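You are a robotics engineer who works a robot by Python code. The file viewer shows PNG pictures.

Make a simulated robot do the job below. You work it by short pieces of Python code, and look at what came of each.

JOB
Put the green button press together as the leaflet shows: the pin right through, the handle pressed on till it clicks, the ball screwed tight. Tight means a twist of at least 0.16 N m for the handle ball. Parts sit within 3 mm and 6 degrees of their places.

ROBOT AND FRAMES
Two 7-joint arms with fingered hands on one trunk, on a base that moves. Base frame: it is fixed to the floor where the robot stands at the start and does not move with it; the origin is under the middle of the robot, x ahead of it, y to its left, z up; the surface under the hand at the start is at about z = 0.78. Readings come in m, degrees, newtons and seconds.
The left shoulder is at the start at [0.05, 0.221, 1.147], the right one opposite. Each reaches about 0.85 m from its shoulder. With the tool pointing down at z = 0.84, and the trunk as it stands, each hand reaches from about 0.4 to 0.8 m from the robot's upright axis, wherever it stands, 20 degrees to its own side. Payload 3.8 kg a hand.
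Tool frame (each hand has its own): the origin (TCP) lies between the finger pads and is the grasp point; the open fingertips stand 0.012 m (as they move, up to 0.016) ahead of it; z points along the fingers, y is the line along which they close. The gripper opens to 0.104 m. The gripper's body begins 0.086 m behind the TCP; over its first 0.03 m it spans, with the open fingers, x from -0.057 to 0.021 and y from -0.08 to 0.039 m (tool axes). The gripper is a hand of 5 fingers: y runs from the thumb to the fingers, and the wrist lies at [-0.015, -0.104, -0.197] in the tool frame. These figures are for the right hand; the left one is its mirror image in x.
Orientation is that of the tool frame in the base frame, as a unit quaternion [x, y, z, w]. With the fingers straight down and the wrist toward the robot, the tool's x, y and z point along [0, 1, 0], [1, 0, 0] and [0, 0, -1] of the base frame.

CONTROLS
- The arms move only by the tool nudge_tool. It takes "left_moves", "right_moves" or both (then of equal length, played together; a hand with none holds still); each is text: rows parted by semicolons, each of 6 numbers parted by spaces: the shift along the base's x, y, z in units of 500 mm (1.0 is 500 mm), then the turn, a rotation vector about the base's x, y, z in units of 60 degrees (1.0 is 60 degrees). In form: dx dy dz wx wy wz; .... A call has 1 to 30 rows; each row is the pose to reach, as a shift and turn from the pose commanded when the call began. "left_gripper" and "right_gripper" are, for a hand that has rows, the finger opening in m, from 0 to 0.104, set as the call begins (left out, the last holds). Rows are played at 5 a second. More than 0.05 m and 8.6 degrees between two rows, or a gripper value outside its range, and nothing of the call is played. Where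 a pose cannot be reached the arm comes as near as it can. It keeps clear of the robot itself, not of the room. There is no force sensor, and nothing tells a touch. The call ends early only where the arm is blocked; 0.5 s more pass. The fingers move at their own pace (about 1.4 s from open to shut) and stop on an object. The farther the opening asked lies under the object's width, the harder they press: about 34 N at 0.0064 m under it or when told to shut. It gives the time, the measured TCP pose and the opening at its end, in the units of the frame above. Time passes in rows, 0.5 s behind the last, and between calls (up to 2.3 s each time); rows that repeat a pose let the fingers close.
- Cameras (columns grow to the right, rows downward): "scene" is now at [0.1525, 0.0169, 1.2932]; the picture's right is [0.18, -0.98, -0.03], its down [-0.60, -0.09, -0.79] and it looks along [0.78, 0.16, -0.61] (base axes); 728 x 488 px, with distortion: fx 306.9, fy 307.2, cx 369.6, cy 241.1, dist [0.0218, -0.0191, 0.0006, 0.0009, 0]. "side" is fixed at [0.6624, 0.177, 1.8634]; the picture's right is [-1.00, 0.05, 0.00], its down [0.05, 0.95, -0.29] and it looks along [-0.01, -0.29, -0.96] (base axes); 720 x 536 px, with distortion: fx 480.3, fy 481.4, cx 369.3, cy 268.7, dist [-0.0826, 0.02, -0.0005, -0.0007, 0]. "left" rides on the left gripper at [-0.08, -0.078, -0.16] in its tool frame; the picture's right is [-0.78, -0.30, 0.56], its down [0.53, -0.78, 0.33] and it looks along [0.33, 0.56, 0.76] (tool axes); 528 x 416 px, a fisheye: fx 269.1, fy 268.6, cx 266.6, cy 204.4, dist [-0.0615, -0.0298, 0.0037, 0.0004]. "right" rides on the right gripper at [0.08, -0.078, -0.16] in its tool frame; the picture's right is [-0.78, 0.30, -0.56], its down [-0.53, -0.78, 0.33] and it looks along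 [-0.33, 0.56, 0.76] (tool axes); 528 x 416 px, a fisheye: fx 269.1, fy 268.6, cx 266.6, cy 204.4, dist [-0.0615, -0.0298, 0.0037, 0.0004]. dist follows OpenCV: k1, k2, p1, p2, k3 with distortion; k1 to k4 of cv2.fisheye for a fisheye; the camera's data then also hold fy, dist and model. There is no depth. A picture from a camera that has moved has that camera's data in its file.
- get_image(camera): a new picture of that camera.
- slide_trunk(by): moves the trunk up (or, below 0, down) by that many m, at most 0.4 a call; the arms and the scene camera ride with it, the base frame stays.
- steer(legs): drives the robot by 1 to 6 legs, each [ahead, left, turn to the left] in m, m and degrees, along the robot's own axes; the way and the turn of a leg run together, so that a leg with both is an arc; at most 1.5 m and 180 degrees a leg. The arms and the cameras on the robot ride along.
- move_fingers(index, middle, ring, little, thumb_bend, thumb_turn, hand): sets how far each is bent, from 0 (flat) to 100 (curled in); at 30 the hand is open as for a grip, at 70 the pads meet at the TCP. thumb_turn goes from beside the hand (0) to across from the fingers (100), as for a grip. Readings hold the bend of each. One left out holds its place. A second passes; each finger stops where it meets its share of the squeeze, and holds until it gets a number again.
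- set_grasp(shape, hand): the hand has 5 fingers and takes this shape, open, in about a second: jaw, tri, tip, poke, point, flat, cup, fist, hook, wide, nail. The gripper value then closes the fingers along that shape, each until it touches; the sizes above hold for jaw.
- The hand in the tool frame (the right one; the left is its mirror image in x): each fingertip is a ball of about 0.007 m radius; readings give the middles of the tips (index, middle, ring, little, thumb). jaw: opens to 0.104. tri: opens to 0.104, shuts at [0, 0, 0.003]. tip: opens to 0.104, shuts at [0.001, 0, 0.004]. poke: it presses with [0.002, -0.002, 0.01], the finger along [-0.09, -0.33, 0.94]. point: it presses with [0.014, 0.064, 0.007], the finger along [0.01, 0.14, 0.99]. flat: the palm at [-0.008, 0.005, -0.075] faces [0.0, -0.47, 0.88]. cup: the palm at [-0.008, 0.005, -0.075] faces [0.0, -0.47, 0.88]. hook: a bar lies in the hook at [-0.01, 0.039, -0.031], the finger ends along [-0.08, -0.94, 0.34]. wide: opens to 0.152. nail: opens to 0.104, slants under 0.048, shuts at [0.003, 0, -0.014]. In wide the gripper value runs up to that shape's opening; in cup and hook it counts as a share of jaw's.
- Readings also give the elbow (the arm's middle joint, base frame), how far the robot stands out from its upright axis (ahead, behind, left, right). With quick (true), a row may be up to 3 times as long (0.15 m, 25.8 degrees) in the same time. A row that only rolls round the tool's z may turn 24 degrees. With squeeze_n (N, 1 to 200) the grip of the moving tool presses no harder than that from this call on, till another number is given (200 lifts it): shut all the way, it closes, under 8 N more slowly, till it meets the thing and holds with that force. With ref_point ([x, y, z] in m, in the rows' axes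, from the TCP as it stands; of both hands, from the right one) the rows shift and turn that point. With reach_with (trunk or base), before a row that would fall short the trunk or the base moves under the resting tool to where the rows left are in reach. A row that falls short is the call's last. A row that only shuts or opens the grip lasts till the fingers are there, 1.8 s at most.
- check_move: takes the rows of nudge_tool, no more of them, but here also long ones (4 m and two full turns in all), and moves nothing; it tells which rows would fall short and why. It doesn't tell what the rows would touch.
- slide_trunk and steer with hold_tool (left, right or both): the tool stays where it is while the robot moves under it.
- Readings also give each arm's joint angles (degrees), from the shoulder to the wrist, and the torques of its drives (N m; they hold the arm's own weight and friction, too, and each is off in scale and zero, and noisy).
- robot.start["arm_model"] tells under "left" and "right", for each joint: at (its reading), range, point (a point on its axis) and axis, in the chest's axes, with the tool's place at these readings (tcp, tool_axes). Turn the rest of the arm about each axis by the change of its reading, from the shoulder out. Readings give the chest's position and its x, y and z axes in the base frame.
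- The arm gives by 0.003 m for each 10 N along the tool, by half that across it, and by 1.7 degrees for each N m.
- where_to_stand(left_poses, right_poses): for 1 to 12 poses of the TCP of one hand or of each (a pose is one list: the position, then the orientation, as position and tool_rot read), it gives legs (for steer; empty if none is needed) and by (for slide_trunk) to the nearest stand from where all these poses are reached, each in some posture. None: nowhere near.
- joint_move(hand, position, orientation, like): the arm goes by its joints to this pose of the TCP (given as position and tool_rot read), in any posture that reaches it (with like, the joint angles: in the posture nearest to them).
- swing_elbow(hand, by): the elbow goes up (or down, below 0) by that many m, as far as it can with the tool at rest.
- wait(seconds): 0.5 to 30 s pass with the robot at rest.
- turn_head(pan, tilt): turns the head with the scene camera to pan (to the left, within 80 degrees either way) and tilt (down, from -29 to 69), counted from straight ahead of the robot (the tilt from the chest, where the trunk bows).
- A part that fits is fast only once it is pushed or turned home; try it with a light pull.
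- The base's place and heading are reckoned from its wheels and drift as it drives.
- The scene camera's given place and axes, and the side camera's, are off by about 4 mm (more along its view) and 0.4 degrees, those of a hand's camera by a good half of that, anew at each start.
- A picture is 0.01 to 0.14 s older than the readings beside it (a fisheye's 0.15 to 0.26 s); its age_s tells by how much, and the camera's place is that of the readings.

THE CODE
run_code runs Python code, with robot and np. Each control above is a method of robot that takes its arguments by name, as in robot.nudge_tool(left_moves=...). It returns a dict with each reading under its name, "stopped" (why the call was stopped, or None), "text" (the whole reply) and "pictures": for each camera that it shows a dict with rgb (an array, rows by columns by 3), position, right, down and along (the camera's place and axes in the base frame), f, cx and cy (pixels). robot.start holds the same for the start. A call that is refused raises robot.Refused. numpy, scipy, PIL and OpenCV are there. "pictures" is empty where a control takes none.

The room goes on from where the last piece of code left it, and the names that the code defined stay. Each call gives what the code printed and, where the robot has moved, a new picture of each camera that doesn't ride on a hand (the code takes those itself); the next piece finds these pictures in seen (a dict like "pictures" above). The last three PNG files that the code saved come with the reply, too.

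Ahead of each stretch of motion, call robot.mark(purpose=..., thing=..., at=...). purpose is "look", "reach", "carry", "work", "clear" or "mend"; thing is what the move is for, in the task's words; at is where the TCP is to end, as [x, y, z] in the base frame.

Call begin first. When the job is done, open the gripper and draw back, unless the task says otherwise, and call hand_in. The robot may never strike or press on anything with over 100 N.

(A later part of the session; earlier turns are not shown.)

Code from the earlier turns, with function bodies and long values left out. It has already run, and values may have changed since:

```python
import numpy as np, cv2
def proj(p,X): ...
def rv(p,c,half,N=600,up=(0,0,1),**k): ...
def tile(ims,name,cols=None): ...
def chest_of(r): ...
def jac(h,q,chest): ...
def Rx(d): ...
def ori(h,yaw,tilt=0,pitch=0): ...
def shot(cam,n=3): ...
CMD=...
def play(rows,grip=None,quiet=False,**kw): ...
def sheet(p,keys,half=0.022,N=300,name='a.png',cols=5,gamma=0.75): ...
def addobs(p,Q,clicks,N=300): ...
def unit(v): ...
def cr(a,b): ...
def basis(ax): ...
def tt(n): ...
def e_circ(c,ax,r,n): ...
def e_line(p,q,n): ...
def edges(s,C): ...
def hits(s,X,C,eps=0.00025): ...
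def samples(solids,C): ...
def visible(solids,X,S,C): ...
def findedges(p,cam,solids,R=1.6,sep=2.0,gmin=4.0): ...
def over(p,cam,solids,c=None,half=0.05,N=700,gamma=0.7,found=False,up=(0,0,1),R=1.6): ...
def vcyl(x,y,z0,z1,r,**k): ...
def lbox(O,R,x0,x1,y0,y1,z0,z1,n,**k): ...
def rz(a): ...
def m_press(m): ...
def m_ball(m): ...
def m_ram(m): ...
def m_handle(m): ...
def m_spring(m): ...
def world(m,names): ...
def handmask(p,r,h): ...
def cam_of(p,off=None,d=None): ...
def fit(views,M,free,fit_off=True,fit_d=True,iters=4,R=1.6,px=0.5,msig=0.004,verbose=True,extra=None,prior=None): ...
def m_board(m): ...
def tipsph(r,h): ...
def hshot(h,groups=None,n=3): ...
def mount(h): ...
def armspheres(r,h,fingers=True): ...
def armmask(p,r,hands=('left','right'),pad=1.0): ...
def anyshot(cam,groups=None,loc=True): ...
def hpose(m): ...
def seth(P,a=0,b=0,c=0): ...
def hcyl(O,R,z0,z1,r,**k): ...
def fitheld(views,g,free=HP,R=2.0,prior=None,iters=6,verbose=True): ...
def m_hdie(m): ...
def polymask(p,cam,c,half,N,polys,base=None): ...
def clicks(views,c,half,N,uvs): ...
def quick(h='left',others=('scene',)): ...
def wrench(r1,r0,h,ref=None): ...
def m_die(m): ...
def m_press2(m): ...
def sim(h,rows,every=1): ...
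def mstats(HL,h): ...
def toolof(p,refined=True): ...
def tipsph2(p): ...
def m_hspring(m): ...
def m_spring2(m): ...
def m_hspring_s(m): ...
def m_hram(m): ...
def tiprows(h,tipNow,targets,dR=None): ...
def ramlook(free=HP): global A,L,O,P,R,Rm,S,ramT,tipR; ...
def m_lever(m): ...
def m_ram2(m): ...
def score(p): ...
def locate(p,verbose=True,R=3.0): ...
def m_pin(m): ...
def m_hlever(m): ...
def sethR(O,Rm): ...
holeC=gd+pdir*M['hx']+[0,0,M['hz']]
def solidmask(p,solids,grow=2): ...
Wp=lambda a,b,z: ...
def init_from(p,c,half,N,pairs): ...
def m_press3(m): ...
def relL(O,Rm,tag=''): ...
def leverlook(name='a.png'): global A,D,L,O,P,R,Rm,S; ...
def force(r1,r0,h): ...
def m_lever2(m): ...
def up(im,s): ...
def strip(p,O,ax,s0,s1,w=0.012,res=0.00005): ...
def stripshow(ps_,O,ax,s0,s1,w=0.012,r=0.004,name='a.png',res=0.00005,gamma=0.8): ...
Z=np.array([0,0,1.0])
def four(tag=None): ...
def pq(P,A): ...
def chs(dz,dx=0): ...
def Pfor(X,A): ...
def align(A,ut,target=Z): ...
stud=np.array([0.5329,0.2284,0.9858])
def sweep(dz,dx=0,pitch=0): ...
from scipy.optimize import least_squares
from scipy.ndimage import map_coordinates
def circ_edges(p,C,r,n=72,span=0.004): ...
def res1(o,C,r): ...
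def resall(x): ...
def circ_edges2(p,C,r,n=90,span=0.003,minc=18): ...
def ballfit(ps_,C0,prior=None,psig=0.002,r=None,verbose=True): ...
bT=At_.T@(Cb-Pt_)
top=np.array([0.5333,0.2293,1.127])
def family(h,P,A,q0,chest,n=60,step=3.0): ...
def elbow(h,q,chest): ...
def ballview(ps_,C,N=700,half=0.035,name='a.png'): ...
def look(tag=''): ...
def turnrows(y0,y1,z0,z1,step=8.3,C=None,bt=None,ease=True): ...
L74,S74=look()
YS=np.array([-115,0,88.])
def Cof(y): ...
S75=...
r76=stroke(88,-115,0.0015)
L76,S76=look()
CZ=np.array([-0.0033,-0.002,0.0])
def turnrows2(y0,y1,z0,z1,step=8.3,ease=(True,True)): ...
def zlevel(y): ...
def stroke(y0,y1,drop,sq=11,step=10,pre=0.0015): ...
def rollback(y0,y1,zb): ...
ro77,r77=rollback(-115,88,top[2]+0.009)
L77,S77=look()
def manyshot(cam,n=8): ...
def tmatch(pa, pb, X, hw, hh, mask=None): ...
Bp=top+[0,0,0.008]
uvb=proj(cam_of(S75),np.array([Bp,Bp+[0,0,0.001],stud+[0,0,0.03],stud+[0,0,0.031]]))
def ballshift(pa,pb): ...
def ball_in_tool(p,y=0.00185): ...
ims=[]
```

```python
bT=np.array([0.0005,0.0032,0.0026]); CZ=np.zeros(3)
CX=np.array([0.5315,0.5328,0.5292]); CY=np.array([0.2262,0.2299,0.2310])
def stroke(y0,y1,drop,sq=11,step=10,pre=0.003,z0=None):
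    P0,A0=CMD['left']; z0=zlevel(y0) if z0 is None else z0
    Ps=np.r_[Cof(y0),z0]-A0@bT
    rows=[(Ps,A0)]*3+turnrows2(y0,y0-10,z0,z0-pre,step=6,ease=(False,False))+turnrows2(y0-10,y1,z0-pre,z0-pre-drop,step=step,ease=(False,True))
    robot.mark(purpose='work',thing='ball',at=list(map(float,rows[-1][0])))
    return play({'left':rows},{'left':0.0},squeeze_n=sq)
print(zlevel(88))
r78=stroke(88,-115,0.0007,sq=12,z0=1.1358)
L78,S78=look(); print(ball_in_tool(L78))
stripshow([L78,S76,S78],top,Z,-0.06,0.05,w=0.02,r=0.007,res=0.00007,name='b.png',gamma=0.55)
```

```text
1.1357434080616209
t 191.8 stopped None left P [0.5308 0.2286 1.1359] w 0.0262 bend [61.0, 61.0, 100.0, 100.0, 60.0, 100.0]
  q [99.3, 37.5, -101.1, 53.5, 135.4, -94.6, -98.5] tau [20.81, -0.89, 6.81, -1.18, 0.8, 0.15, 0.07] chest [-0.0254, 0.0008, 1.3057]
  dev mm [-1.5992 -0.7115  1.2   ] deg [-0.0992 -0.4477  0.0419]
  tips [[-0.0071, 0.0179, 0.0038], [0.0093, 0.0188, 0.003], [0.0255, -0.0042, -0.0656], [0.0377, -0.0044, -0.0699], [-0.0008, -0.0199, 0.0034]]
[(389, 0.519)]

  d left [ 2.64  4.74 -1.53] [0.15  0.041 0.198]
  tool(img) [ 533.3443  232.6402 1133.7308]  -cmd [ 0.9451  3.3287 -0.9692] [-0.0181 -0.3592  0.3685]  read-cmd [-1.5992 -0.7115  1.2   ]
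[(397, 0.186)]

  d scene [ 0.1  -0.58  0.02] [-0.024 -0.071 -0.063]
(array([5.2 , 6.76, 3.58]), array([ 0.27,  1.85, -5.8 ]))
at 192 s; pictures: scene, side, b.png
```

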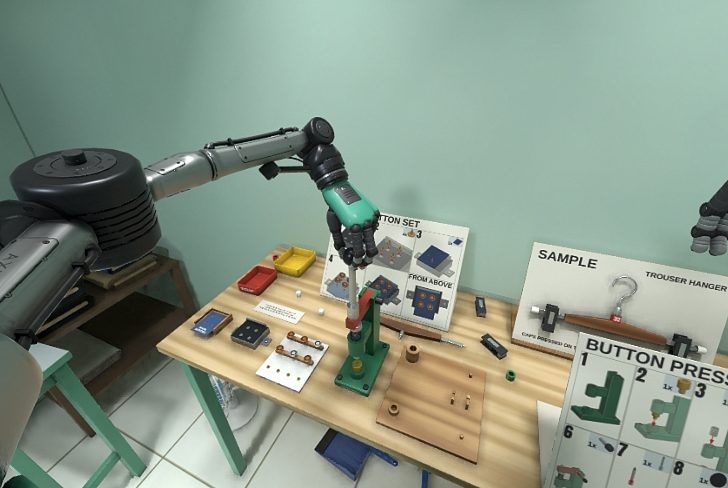

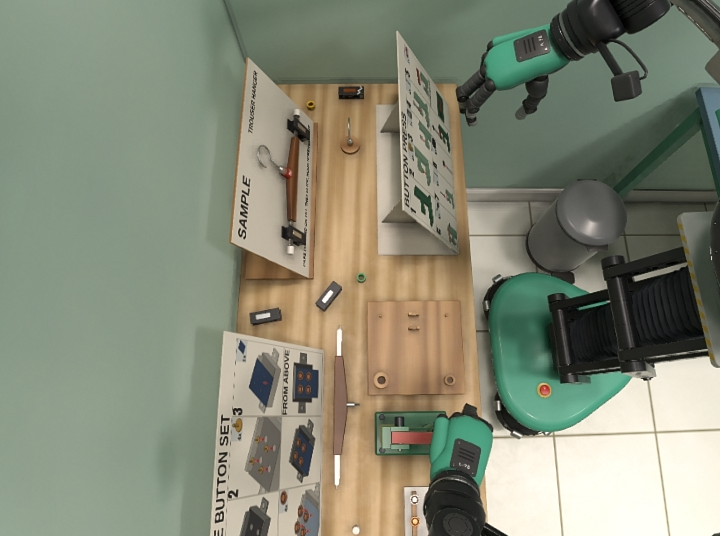

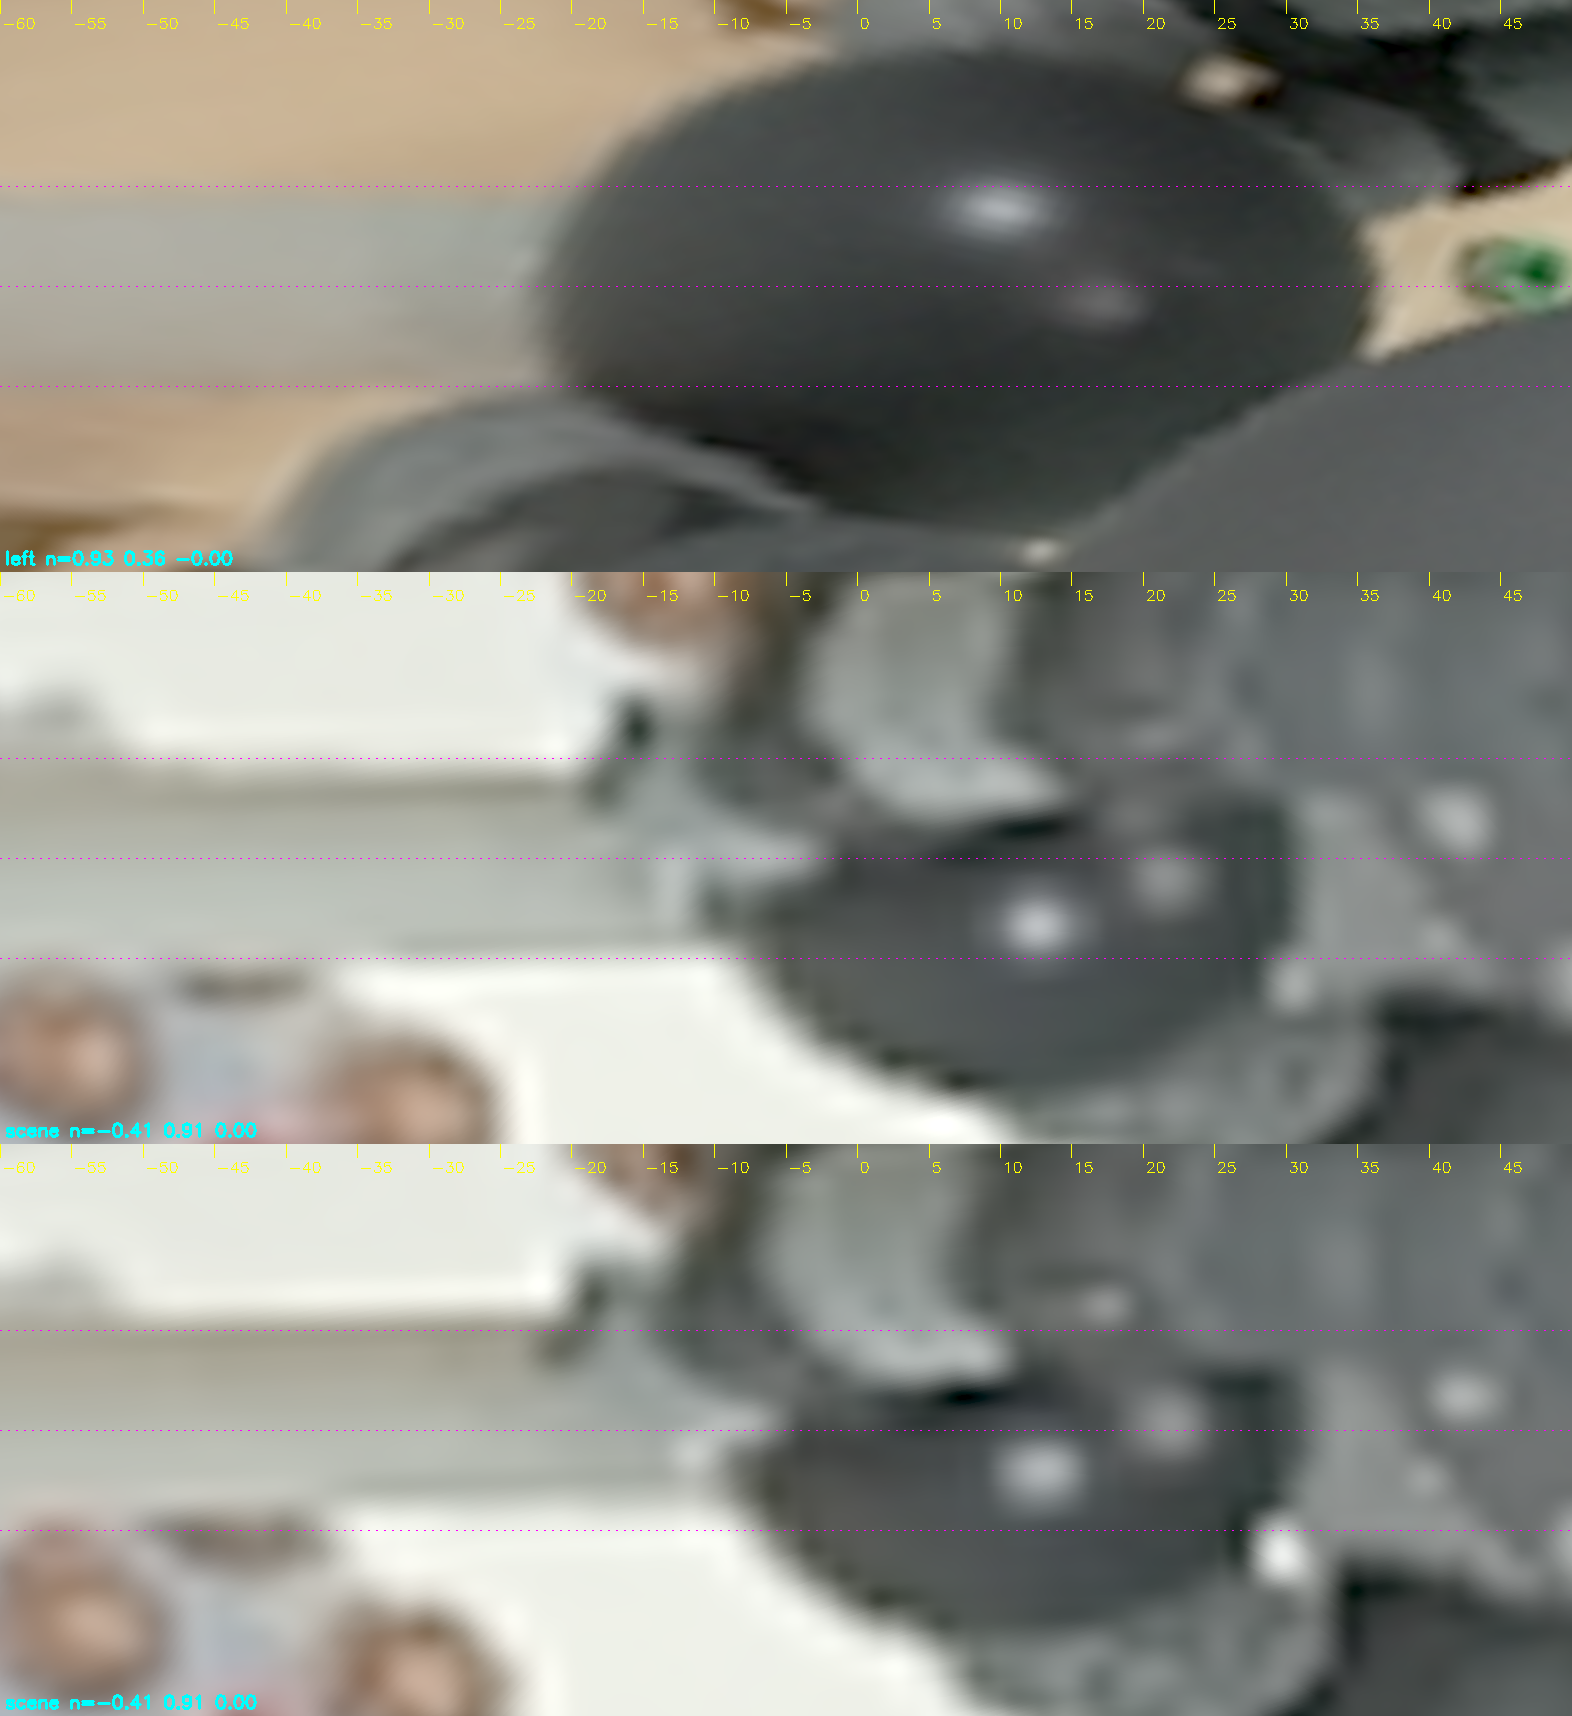

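```python
for p in (S74,S76,S78):
    print(tmatch(S77,p,stud+[0,0,0.022],7,11),tmatch(S77,p,holeC,12,10))
stripshow([S77,S74,S76,S78],stud,Z,-0.06,0.18,w=0.022,r=0.007,res=0.00013,name='b.png',gamma=0.7)
ims=[]
for k in ('L74','L76','L78'):
    p=globals()[k]; ims.append(up(np.clip((np.asarray(p['rgb'],float)[205:295,225:315]/255)**0.55*255,0,255),6))
tile(ims,'a.png',3)
```

```text
[-0.1418 -0.1711] [ 0.0696 -0.369 ]
[ 0.0479 -1.2192] [ 0.2895 -0.5691]
[ 0.2228 -1.86  ] [ 0.1257 -1.0829]
at 192 s; pictures: b.png, a.png
```

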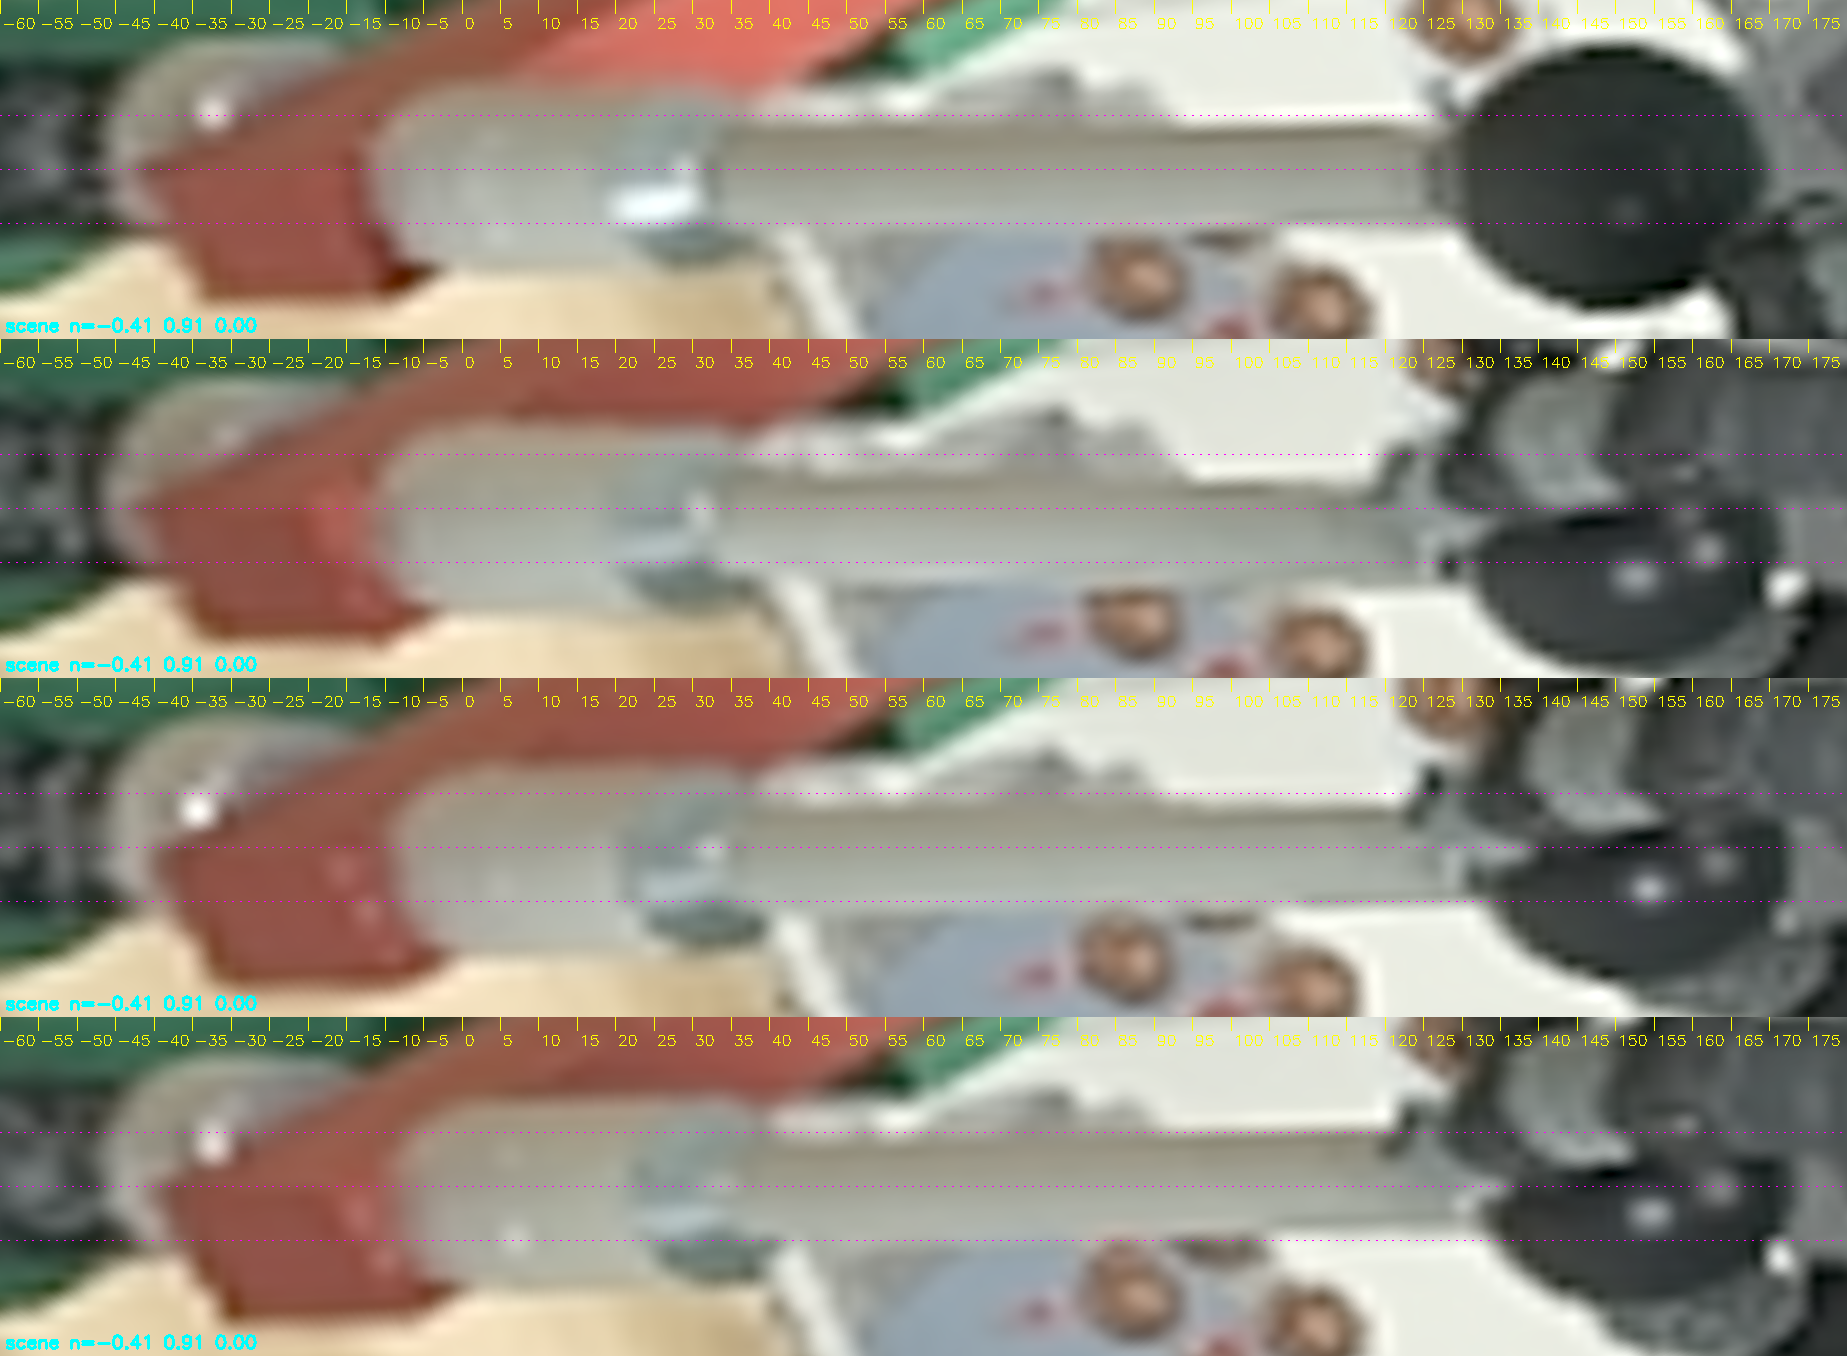

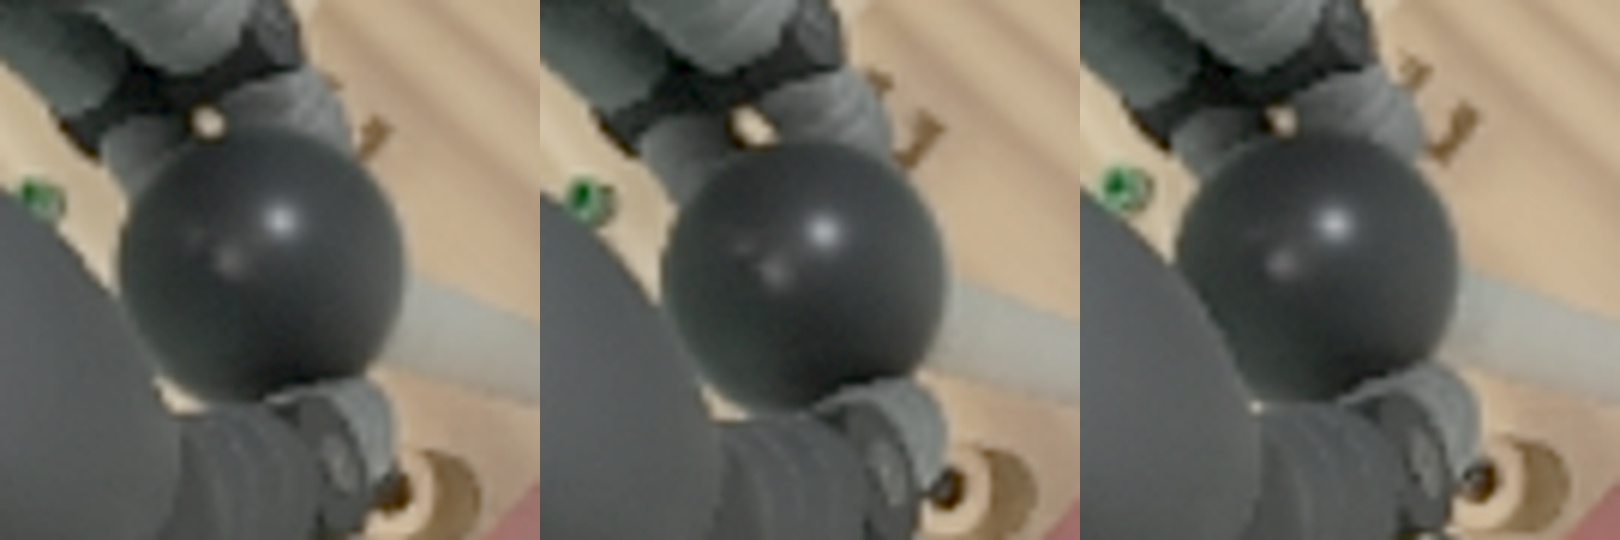

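```python
import inspect
ro79,r79=rollback(-115,88,1.1358)
L79,S79=look()
ballshift(S77,S79)
ballshift(S75,S79)
stripshow([L79,S75,S77,S79],top,Z,-0.06,0.05,w=0.02,r=0.007,res=0.00007,name='b.png',gamma=0.55)
print(r79['left_joint torques'],r79['left_position'])
```

```text
open tau [19.24, -0.1, 5.89, -0.67, 0.67, -0.12, 0.1] [0.5312, 0.2291, 1.1361] [0.977, -0.215, 0.002, -0.001]
t 196.4 stopped None left P [0.5292 0.2267 1.1384] w 0.0575 bend [48.0, 48.0, 95.0, 96.0, 48.0, 100.0]
  q [115.4, 27.9, -119.9, 82.5, 87.9, -102.6, 134.5] tau [18.08, -0.35, 5.5, -2.02, -0.57, -0.69, 0.1] chest [-0.0252, 0.0007, 1.306]
  dev mm [-0.388  -1.0845  0.    ] deg [0.     0.     0.2813]
  tips [[-0.0086, 0.0364, 0.0039], [0.0091, 0.0359, 0.0045], [0.0253, -0.0066, -0.0557], [0.0369, -0.0075, -0.062], [0.0, -0.0366, 0.0025]]
[(337, 0.493)]

  d left [ 3.11  0.25 -1.29] [-0.074 -0.158 -0.072]
  tool(img) [ 531.7838  225.4666 1138.3215]  -cmd [ 2.1958 -2.3179 -0.0785] [-0.0209 -0.1712  0.0943]  read-cmd [-0.388  -1.0845  0.    ]
[(395, 0.218)]

  d scene [ 0.16 -0.5   0.11] [-0.028 -0.077 -0.063]
ball lower [ 0.5384 -0.8037] upper [ 0.6505 -0.5956] both [ 0.5582 -0.7543] socket [ 0.5131 -0.8555] fork [ 0.0207 -0.8964]  => down mm 0.22897450139487968
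ball lower [ 0.3323 -0.8403] upper [ 0.34   -0.7304] both [ 0.3234 -0.8034] socket [ 0.3087 -0.9522] fork [ 0.0127 -0.9571]  => down mm 0.33652737560689905
[18.08, -0.35, 5.5, -2.02, -0.57, -0.69, 0.1] [0.5292, 0.2267, 1.1384]
at 196 s; pictures: scene, side
```

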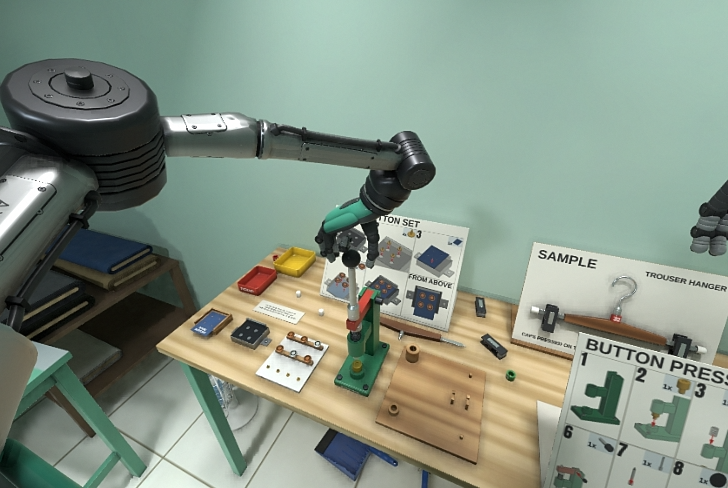

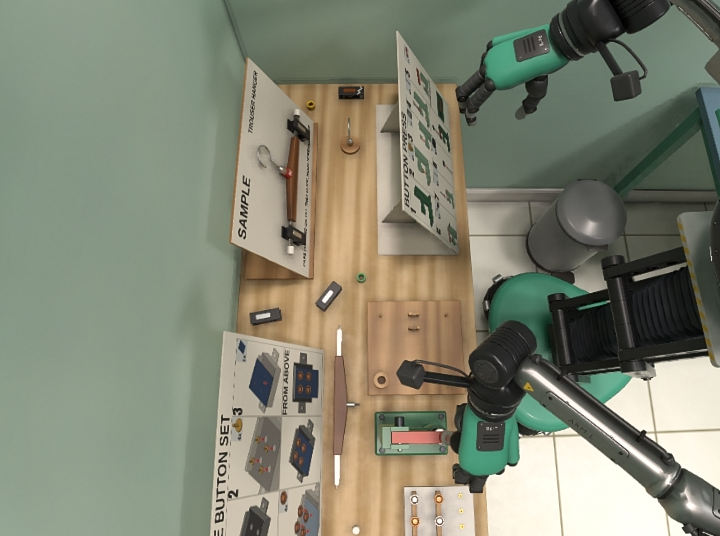

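```python
import os
print(os.getcwd(), [f for f in os.listdir('.') if f.endswith('.png')])
stripshow([L79,S75,S77,S79],top,Z,-0.06,0.05,w=0.02,r=0.007,res=0.00007,name='b79.png',gamma=0.55)
```

```text
/workdir/runs/start0 ['a.png', 'c.png', 'scene.png', 'hands.png', 'side.png', 'b.png']
at 196 s; pictures: none, as the robot has not moved
```

View /workdir/runs/start0/b79.png

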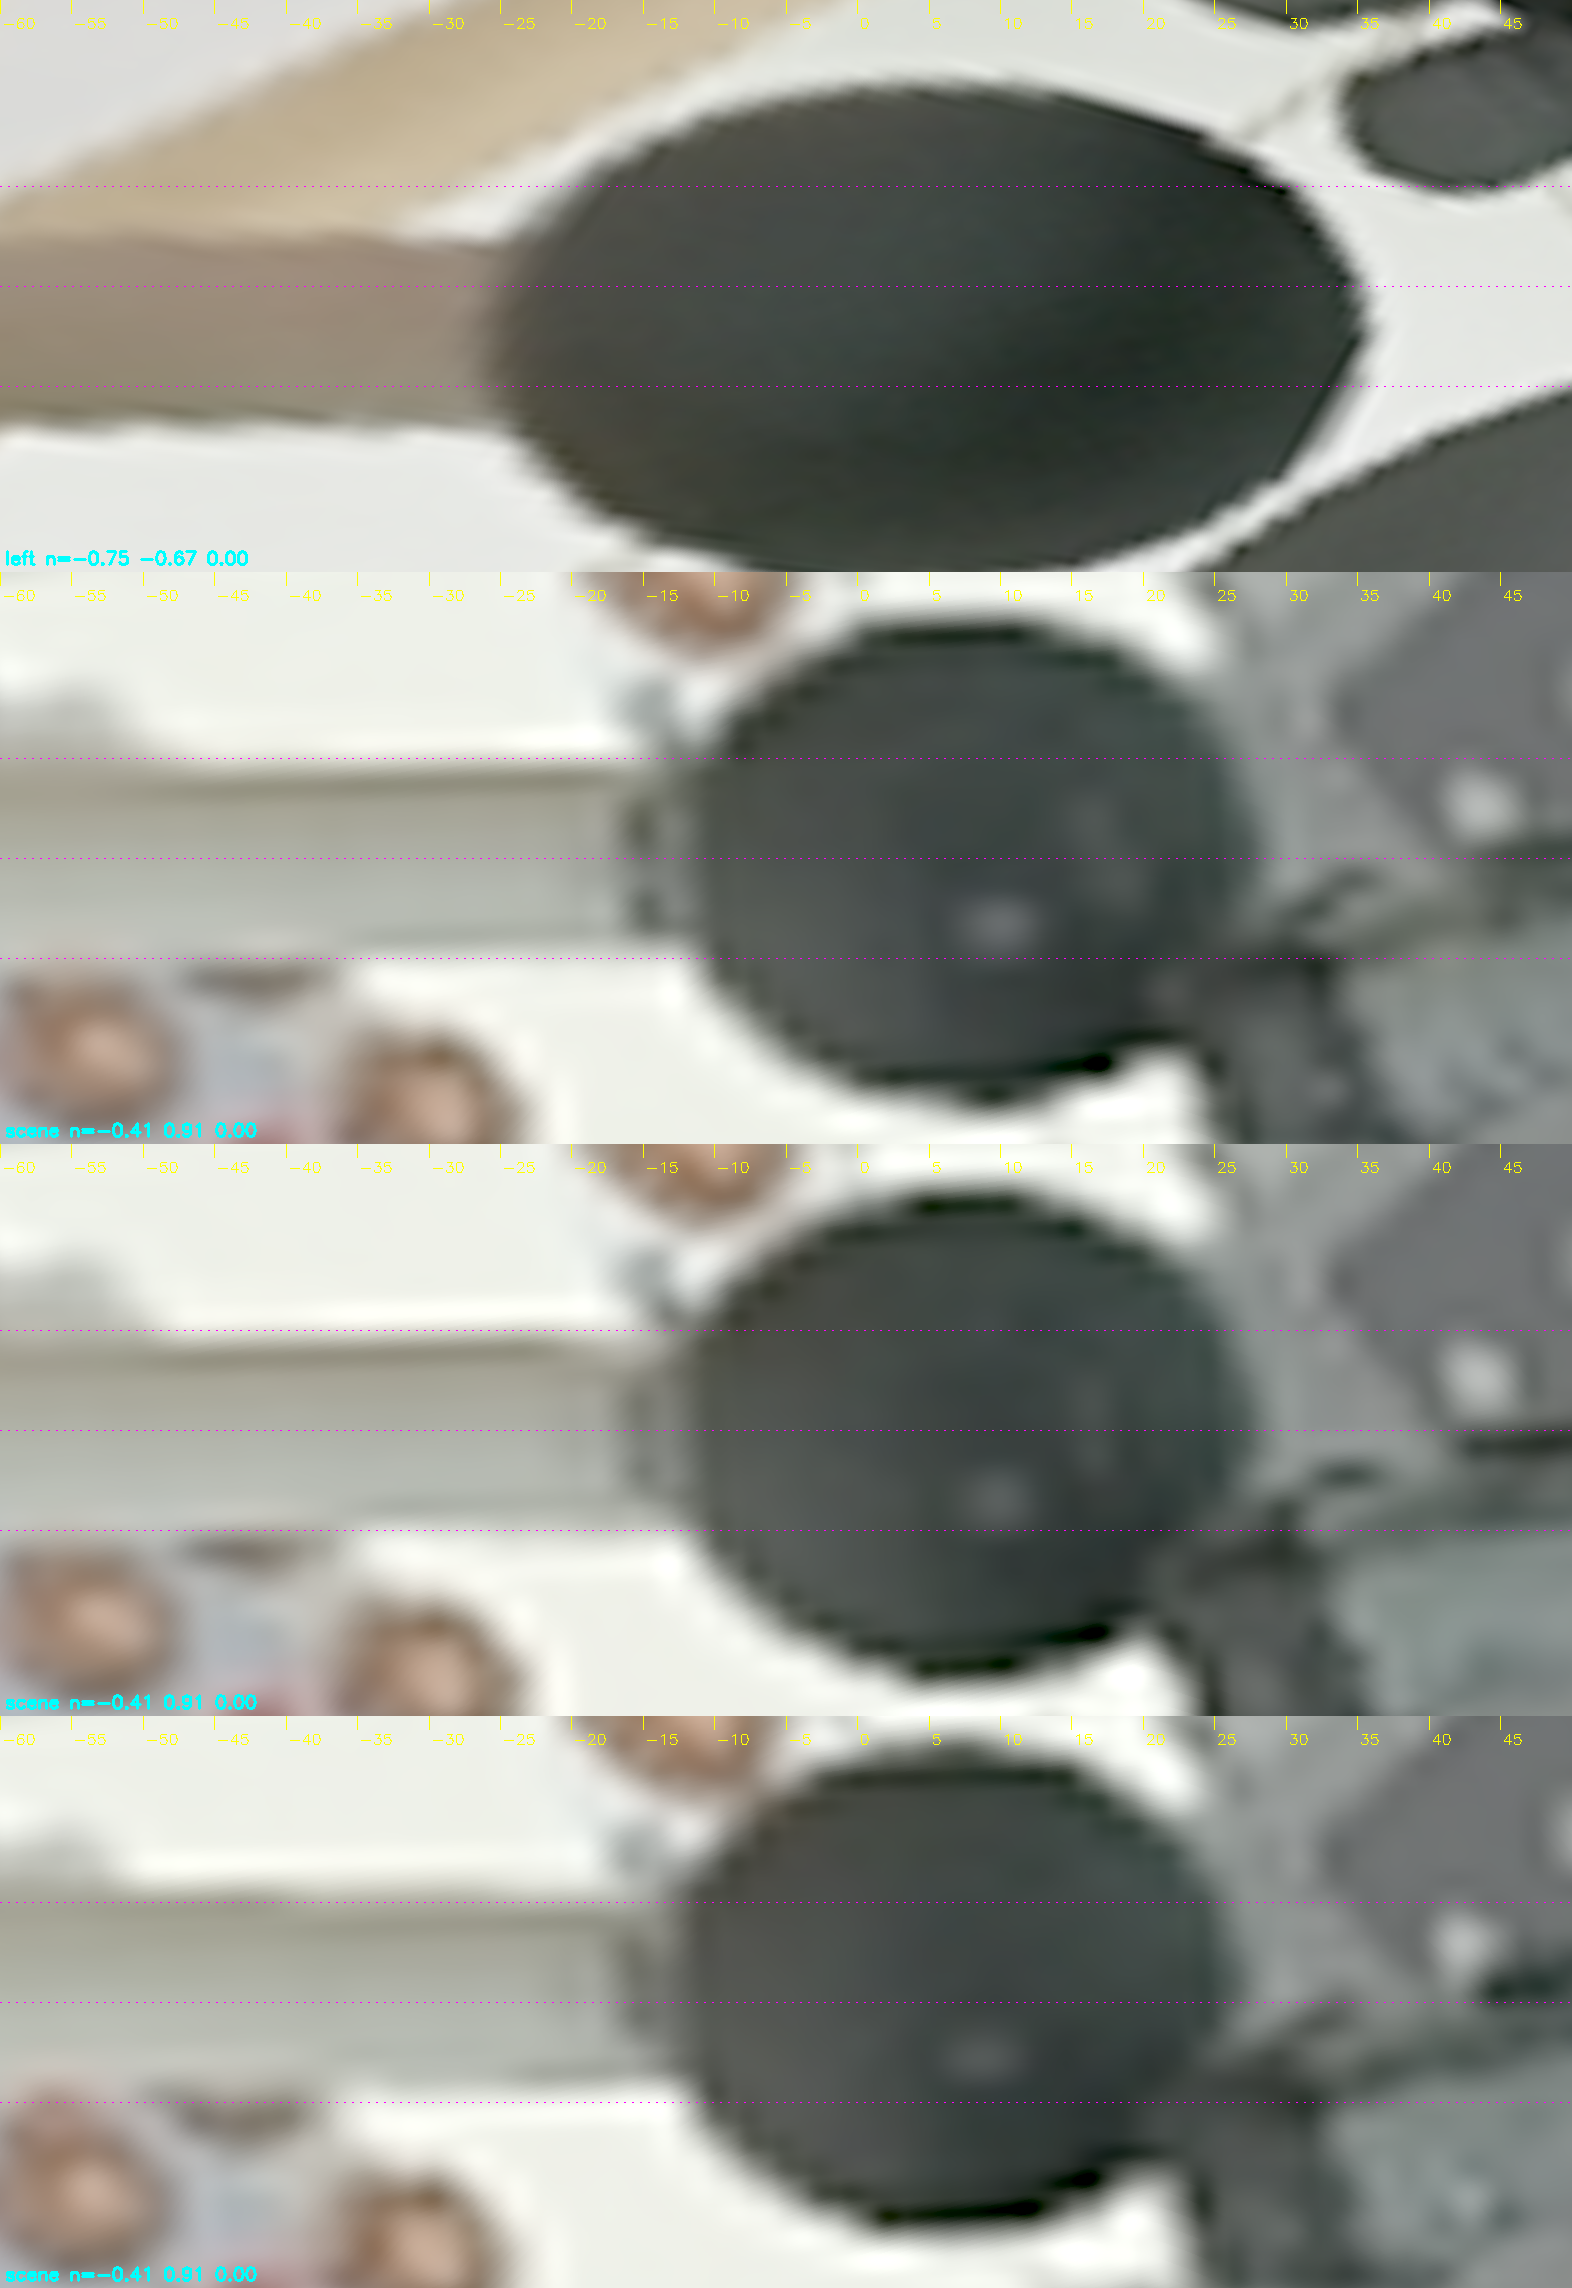

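```python
r80=stroke(88,-115,0.0006,sq=11,z0=1.1358)
print('dtau',np.round(np.array(r80['left_joint torques'])-np.array(ro79['left_joint torques']),2), force(r80,ro79,'left'))
L80,S80=look()
ballshift(S79,S80)
print(ball_in_tool(L80))
stripshow([S79,S80],top,Z,-0.05,0.04,w=0.02,r=0.007,res=0.0001,name='b.png',gamma=0.55)
```

```text
t 203.1 stopped None left P [0.5301 0.2285 1.1365] w 0.0243 bend [61.0, 61.0, 100.0, 100.0, 60.0, 100.0]
  q [98.2, 37.1, -99.3, 52.6, 134.4, -95.7, -98.5] tau [18.71, -0.69, 5.06, -1.08, 0.22, 0.59, 0.02] chest [-0.0249, -0.0003, 1.3056]
  dev mm [-2.2992 -0.8115  1.7   ] deg [-0.3356  0.0744 -0.1819]
  tips [[-0.0085, 0.0178, 0.0037], [0.0089, 0.0185, 0.0043], [0.0245, -0.0044, -0.0656], [0.0364, -0.0047, -0.0702], [-0.0005, -0.021, 0.0032]]
dtau [-0.53 -0.59 -0.83 -0.41 -0.45  0.71 -0.08] [-3.0074  0.0686  2.6806]
[(315, 0.521)]

  d left [5.6  4.28 1.45] [0.182 0.005 0.13 ]
  tool(img) [ 529.9766  230.7122 1130.8584]  -cmd [-2.4226  1.4007 -3.9416] [-0.2959 -0.1069  0.0409]  read-cmd [-2.2992 -0.8115  1.7   ]
[(384, 0.182)]

  d scene [ 0.17 -0.56  0.07] [-0.025 -0.088 -0.093]
ball lower [0.0861 0.8892] upper [-0.866   0.8238] both [0.0841 0.8806] socket [-0.5423  0.0878] fork [0.0878 0.2324]  => down mm 1.7928023021203905
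(array([2.06, 4.23, 4.71]), array([-0.3 ,  1.85,  0.01]))
at 203 s; pictures: scene, side, b.png
```

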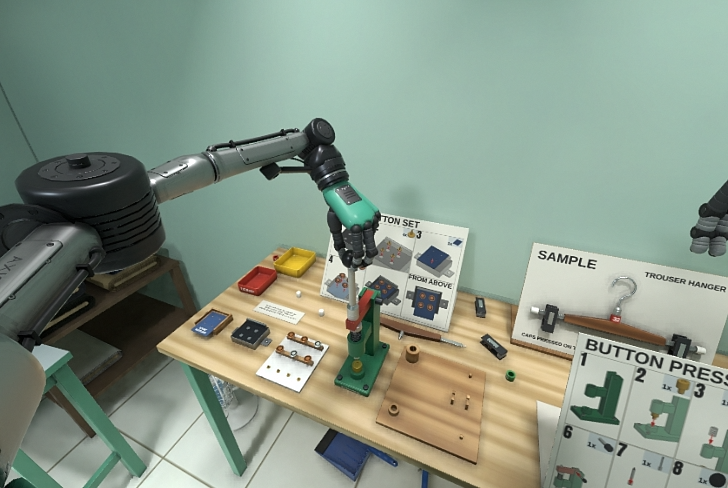

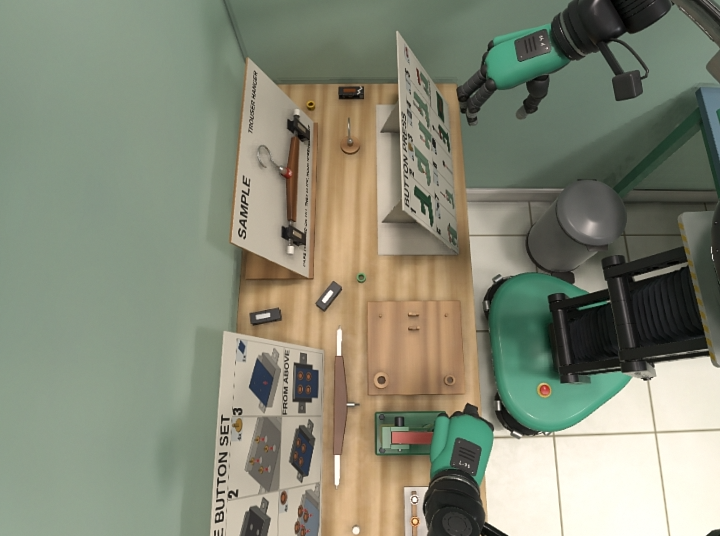

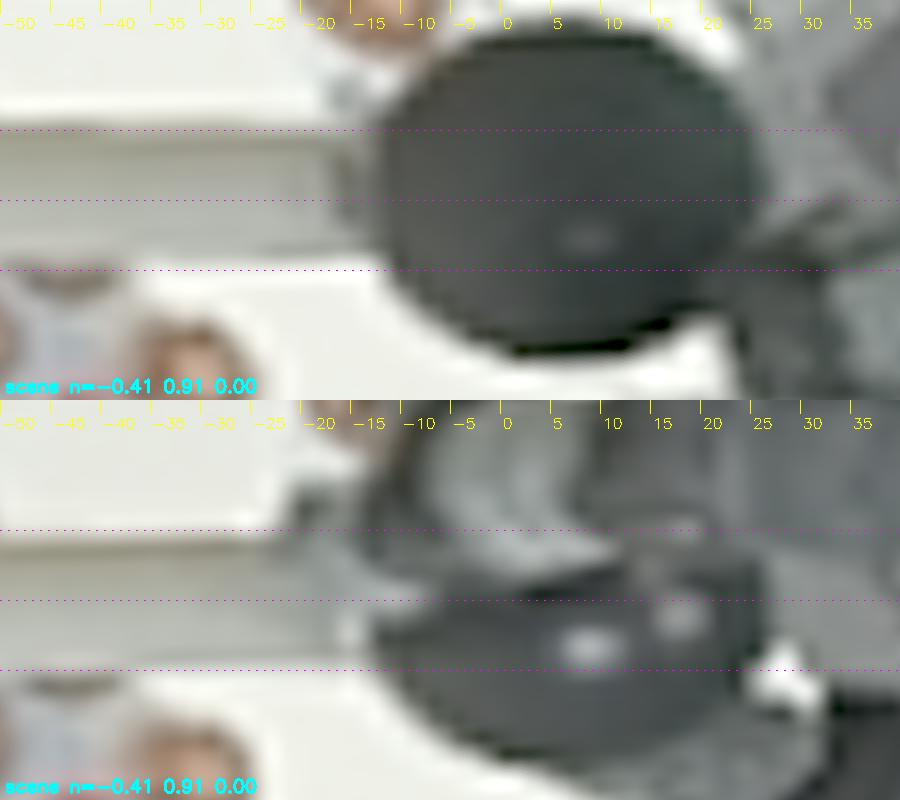

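```python
ro81,r81=rollback(-115,88,1.1352)
L81,S81=look()
ballshift(S79,S81)
ballshift(S77,S81)
stripshow([S77,S79,S81],top,Z,-0.05,0.04,w=0.02,r=0.007,res=0.0001,name='b.png',gamma=0.55)
```

```text
open tau [19.68, 0.19, 5.89, -0.51, 0.67, -0.14, 0.11] [0.5316, 0.2295, 1.135] [0.977, -0.215, -0.001, -0.001]
t 207.9 stopped None left P [0.5288 0.2272 1.1369] w 0.0579 bend [48.0, 48.0, 95.0, 96.0, 48.0, 100.0]
  q [115.4, 27.9, -119.9, 82.3, 87.9, -102.6, 134.5] tau [18.12, -0.38, 5.44, -2.0, -0.57, -0.71, 0.11] chest [-0.0242, 0.0009, 1.3038]
  dev mm [-0.788  -0.5845 -0.9   ] deg [-0.002  -0.1146  0.3958]
  tips [[-0.0095, 0.0358, 0.0039], [0.0087, 0.0359, 0.004], [0.0245, -0.0071, -0.0551], [0.0363, -0.0081, -0.0617], [0.0003, -0.0378, 0.0033]]
[(347, 0.503)]

  d left [ 4.28 -0.01 -1.32] [-0.105 -0.172 -0.036]
  tool(img) [ 533.0551  225.5435 1137.1085]  -cmd [ 3.4671 -2.241  -0.6915] [-0.0913 -0.2266  0.2657]  read-cmd [-0.788  -0.5845 -0.9   ]
[(383, 0.216)]

  d scene [ 0.28 -0.45  0.23] [-0.028 -0.085 -0.081]
ball lower [-0.9632 -0.2164] upper [-0.6646 -0.1468] both [-0.907  -0.2377] socket [-0.7663 -0.4598] fork [-0.0679 -0.2966]  => down mm 0.5022188523657497
ball lower [-0.2809 -1.0067] upper [-0.1642 -0.9902] both [-0.2433 -1.0134] socket [-0.1766 -1.2666] fork [-0.0609 -1.1889]  => down mm 0.5727157367824791
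at 208 s; pictures: scene, side, b.png
```

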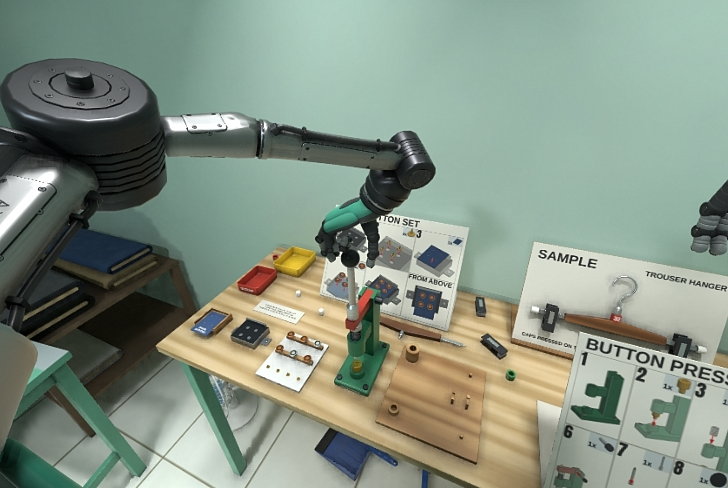

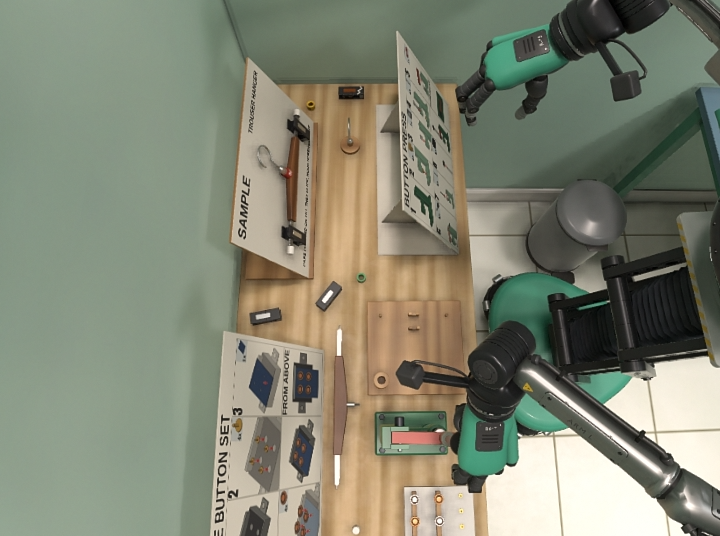

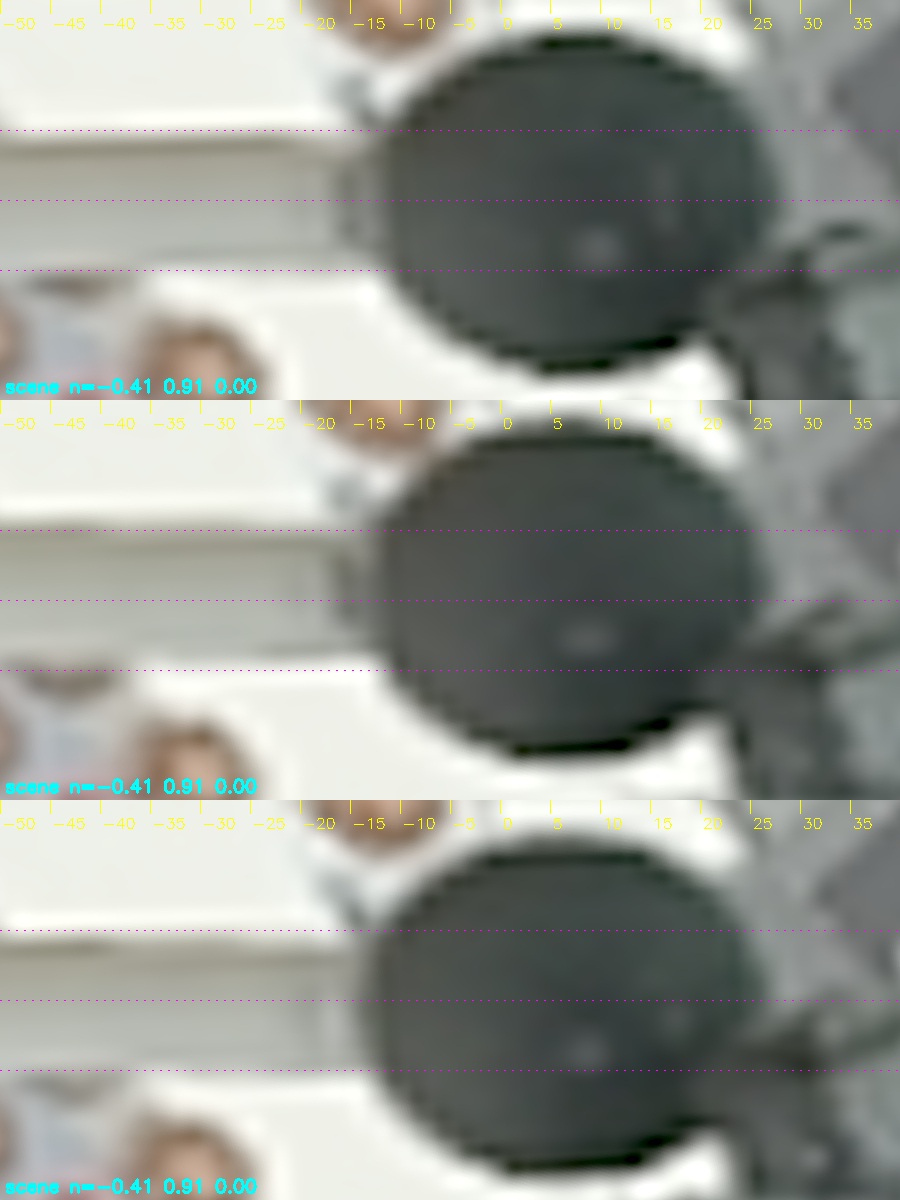

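```python
def report(r,ro):
    dt=np.array(r['left_joint torques'])-np.array(ro['left_joint torques'])
    q=r['left_joint angles']; P,A,J=jac('left',q,chest_of(r))
    sg=np.array([0.4,0.4,0.4,0.3,0.08,0.1,0.03])
    # unknowns: force at the ball (3) + torque about vertical
    Jm=np.c_[J[:3].T,J[5]]
    W=Jm/sg[:,None]; x=np.linalg.lstsq(W,-dt/sg,rcond=None)[0]; cov=np.linalg.inv(W.T@W)
    print('dtau',np.round(dt,2),'F',np.round(x[:3],1),'Mz on hand %.3f +- %.3f'%(x[3],np.sqrt(cov[3,3])),'res',np.round((W@x+dt/sg),1))
report(r78,ro79); report(r80,ro81)
r82=stroke(88,-115,0.0006,sq=11,z0=1.1353)
report(r82,ro81)
```

```text
dtau [ 1.57 -0.79  0.92 -0.51  0.13  0.27 -0.03] F [-1.6  0.2 -2.2] Mz on hand -0.009 +- 0.038 res [ 0.4 -1.7  0.1 -0.5 -0.6 -0.3  0.2]
dtau [-0.97 -0.88 -0.83 -0.57 -0.45  0.73 -0.09] F [-3.   0.4  3.3] Mz on hand -0.058 +- 0.038 res [ 0.6 -1.8 -0.5 -0.8 -0.5 -0.3  0.2]
t 214.4 stopped None left P [0.5312 0.2282 1.135 ] w 0.0258 bend [61.0, 61.0, 100.0, 100.0, 59.0, 100.0]
  q [98.0, 37.0, -99.3, 52.2, 134.6, -95.4, -99.1] tau [19.1, -0.43, 5.92, -0.57, 0.44, 0.95, 0.0] chest [-0.0257, -0.0008, 1.306]
  dev mm [-1.1992 -1.1115  0.7   ] deg [-0.6585 -0.3235 -0.1819]
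  tips [[-0.0093, 0.0184, 0.0033], [0.008, 0.018, 0.004], [0.0249, -0.0038, -0.0657], [0.037, -0.0059, -0.0699], [0.0003, -0.0217, 0.0029]]
dtau [-0.58 -0.62  0.03 -0.06 -0.23  1.09 -0.11] F [-4.1  1.4  2.6] Mz on hand -0.088 +- 0.038 res [ 0.2  0.1  0.4  0.9 -0.4  0.1  0.1]
at 214 s; pictures: scene, side
```

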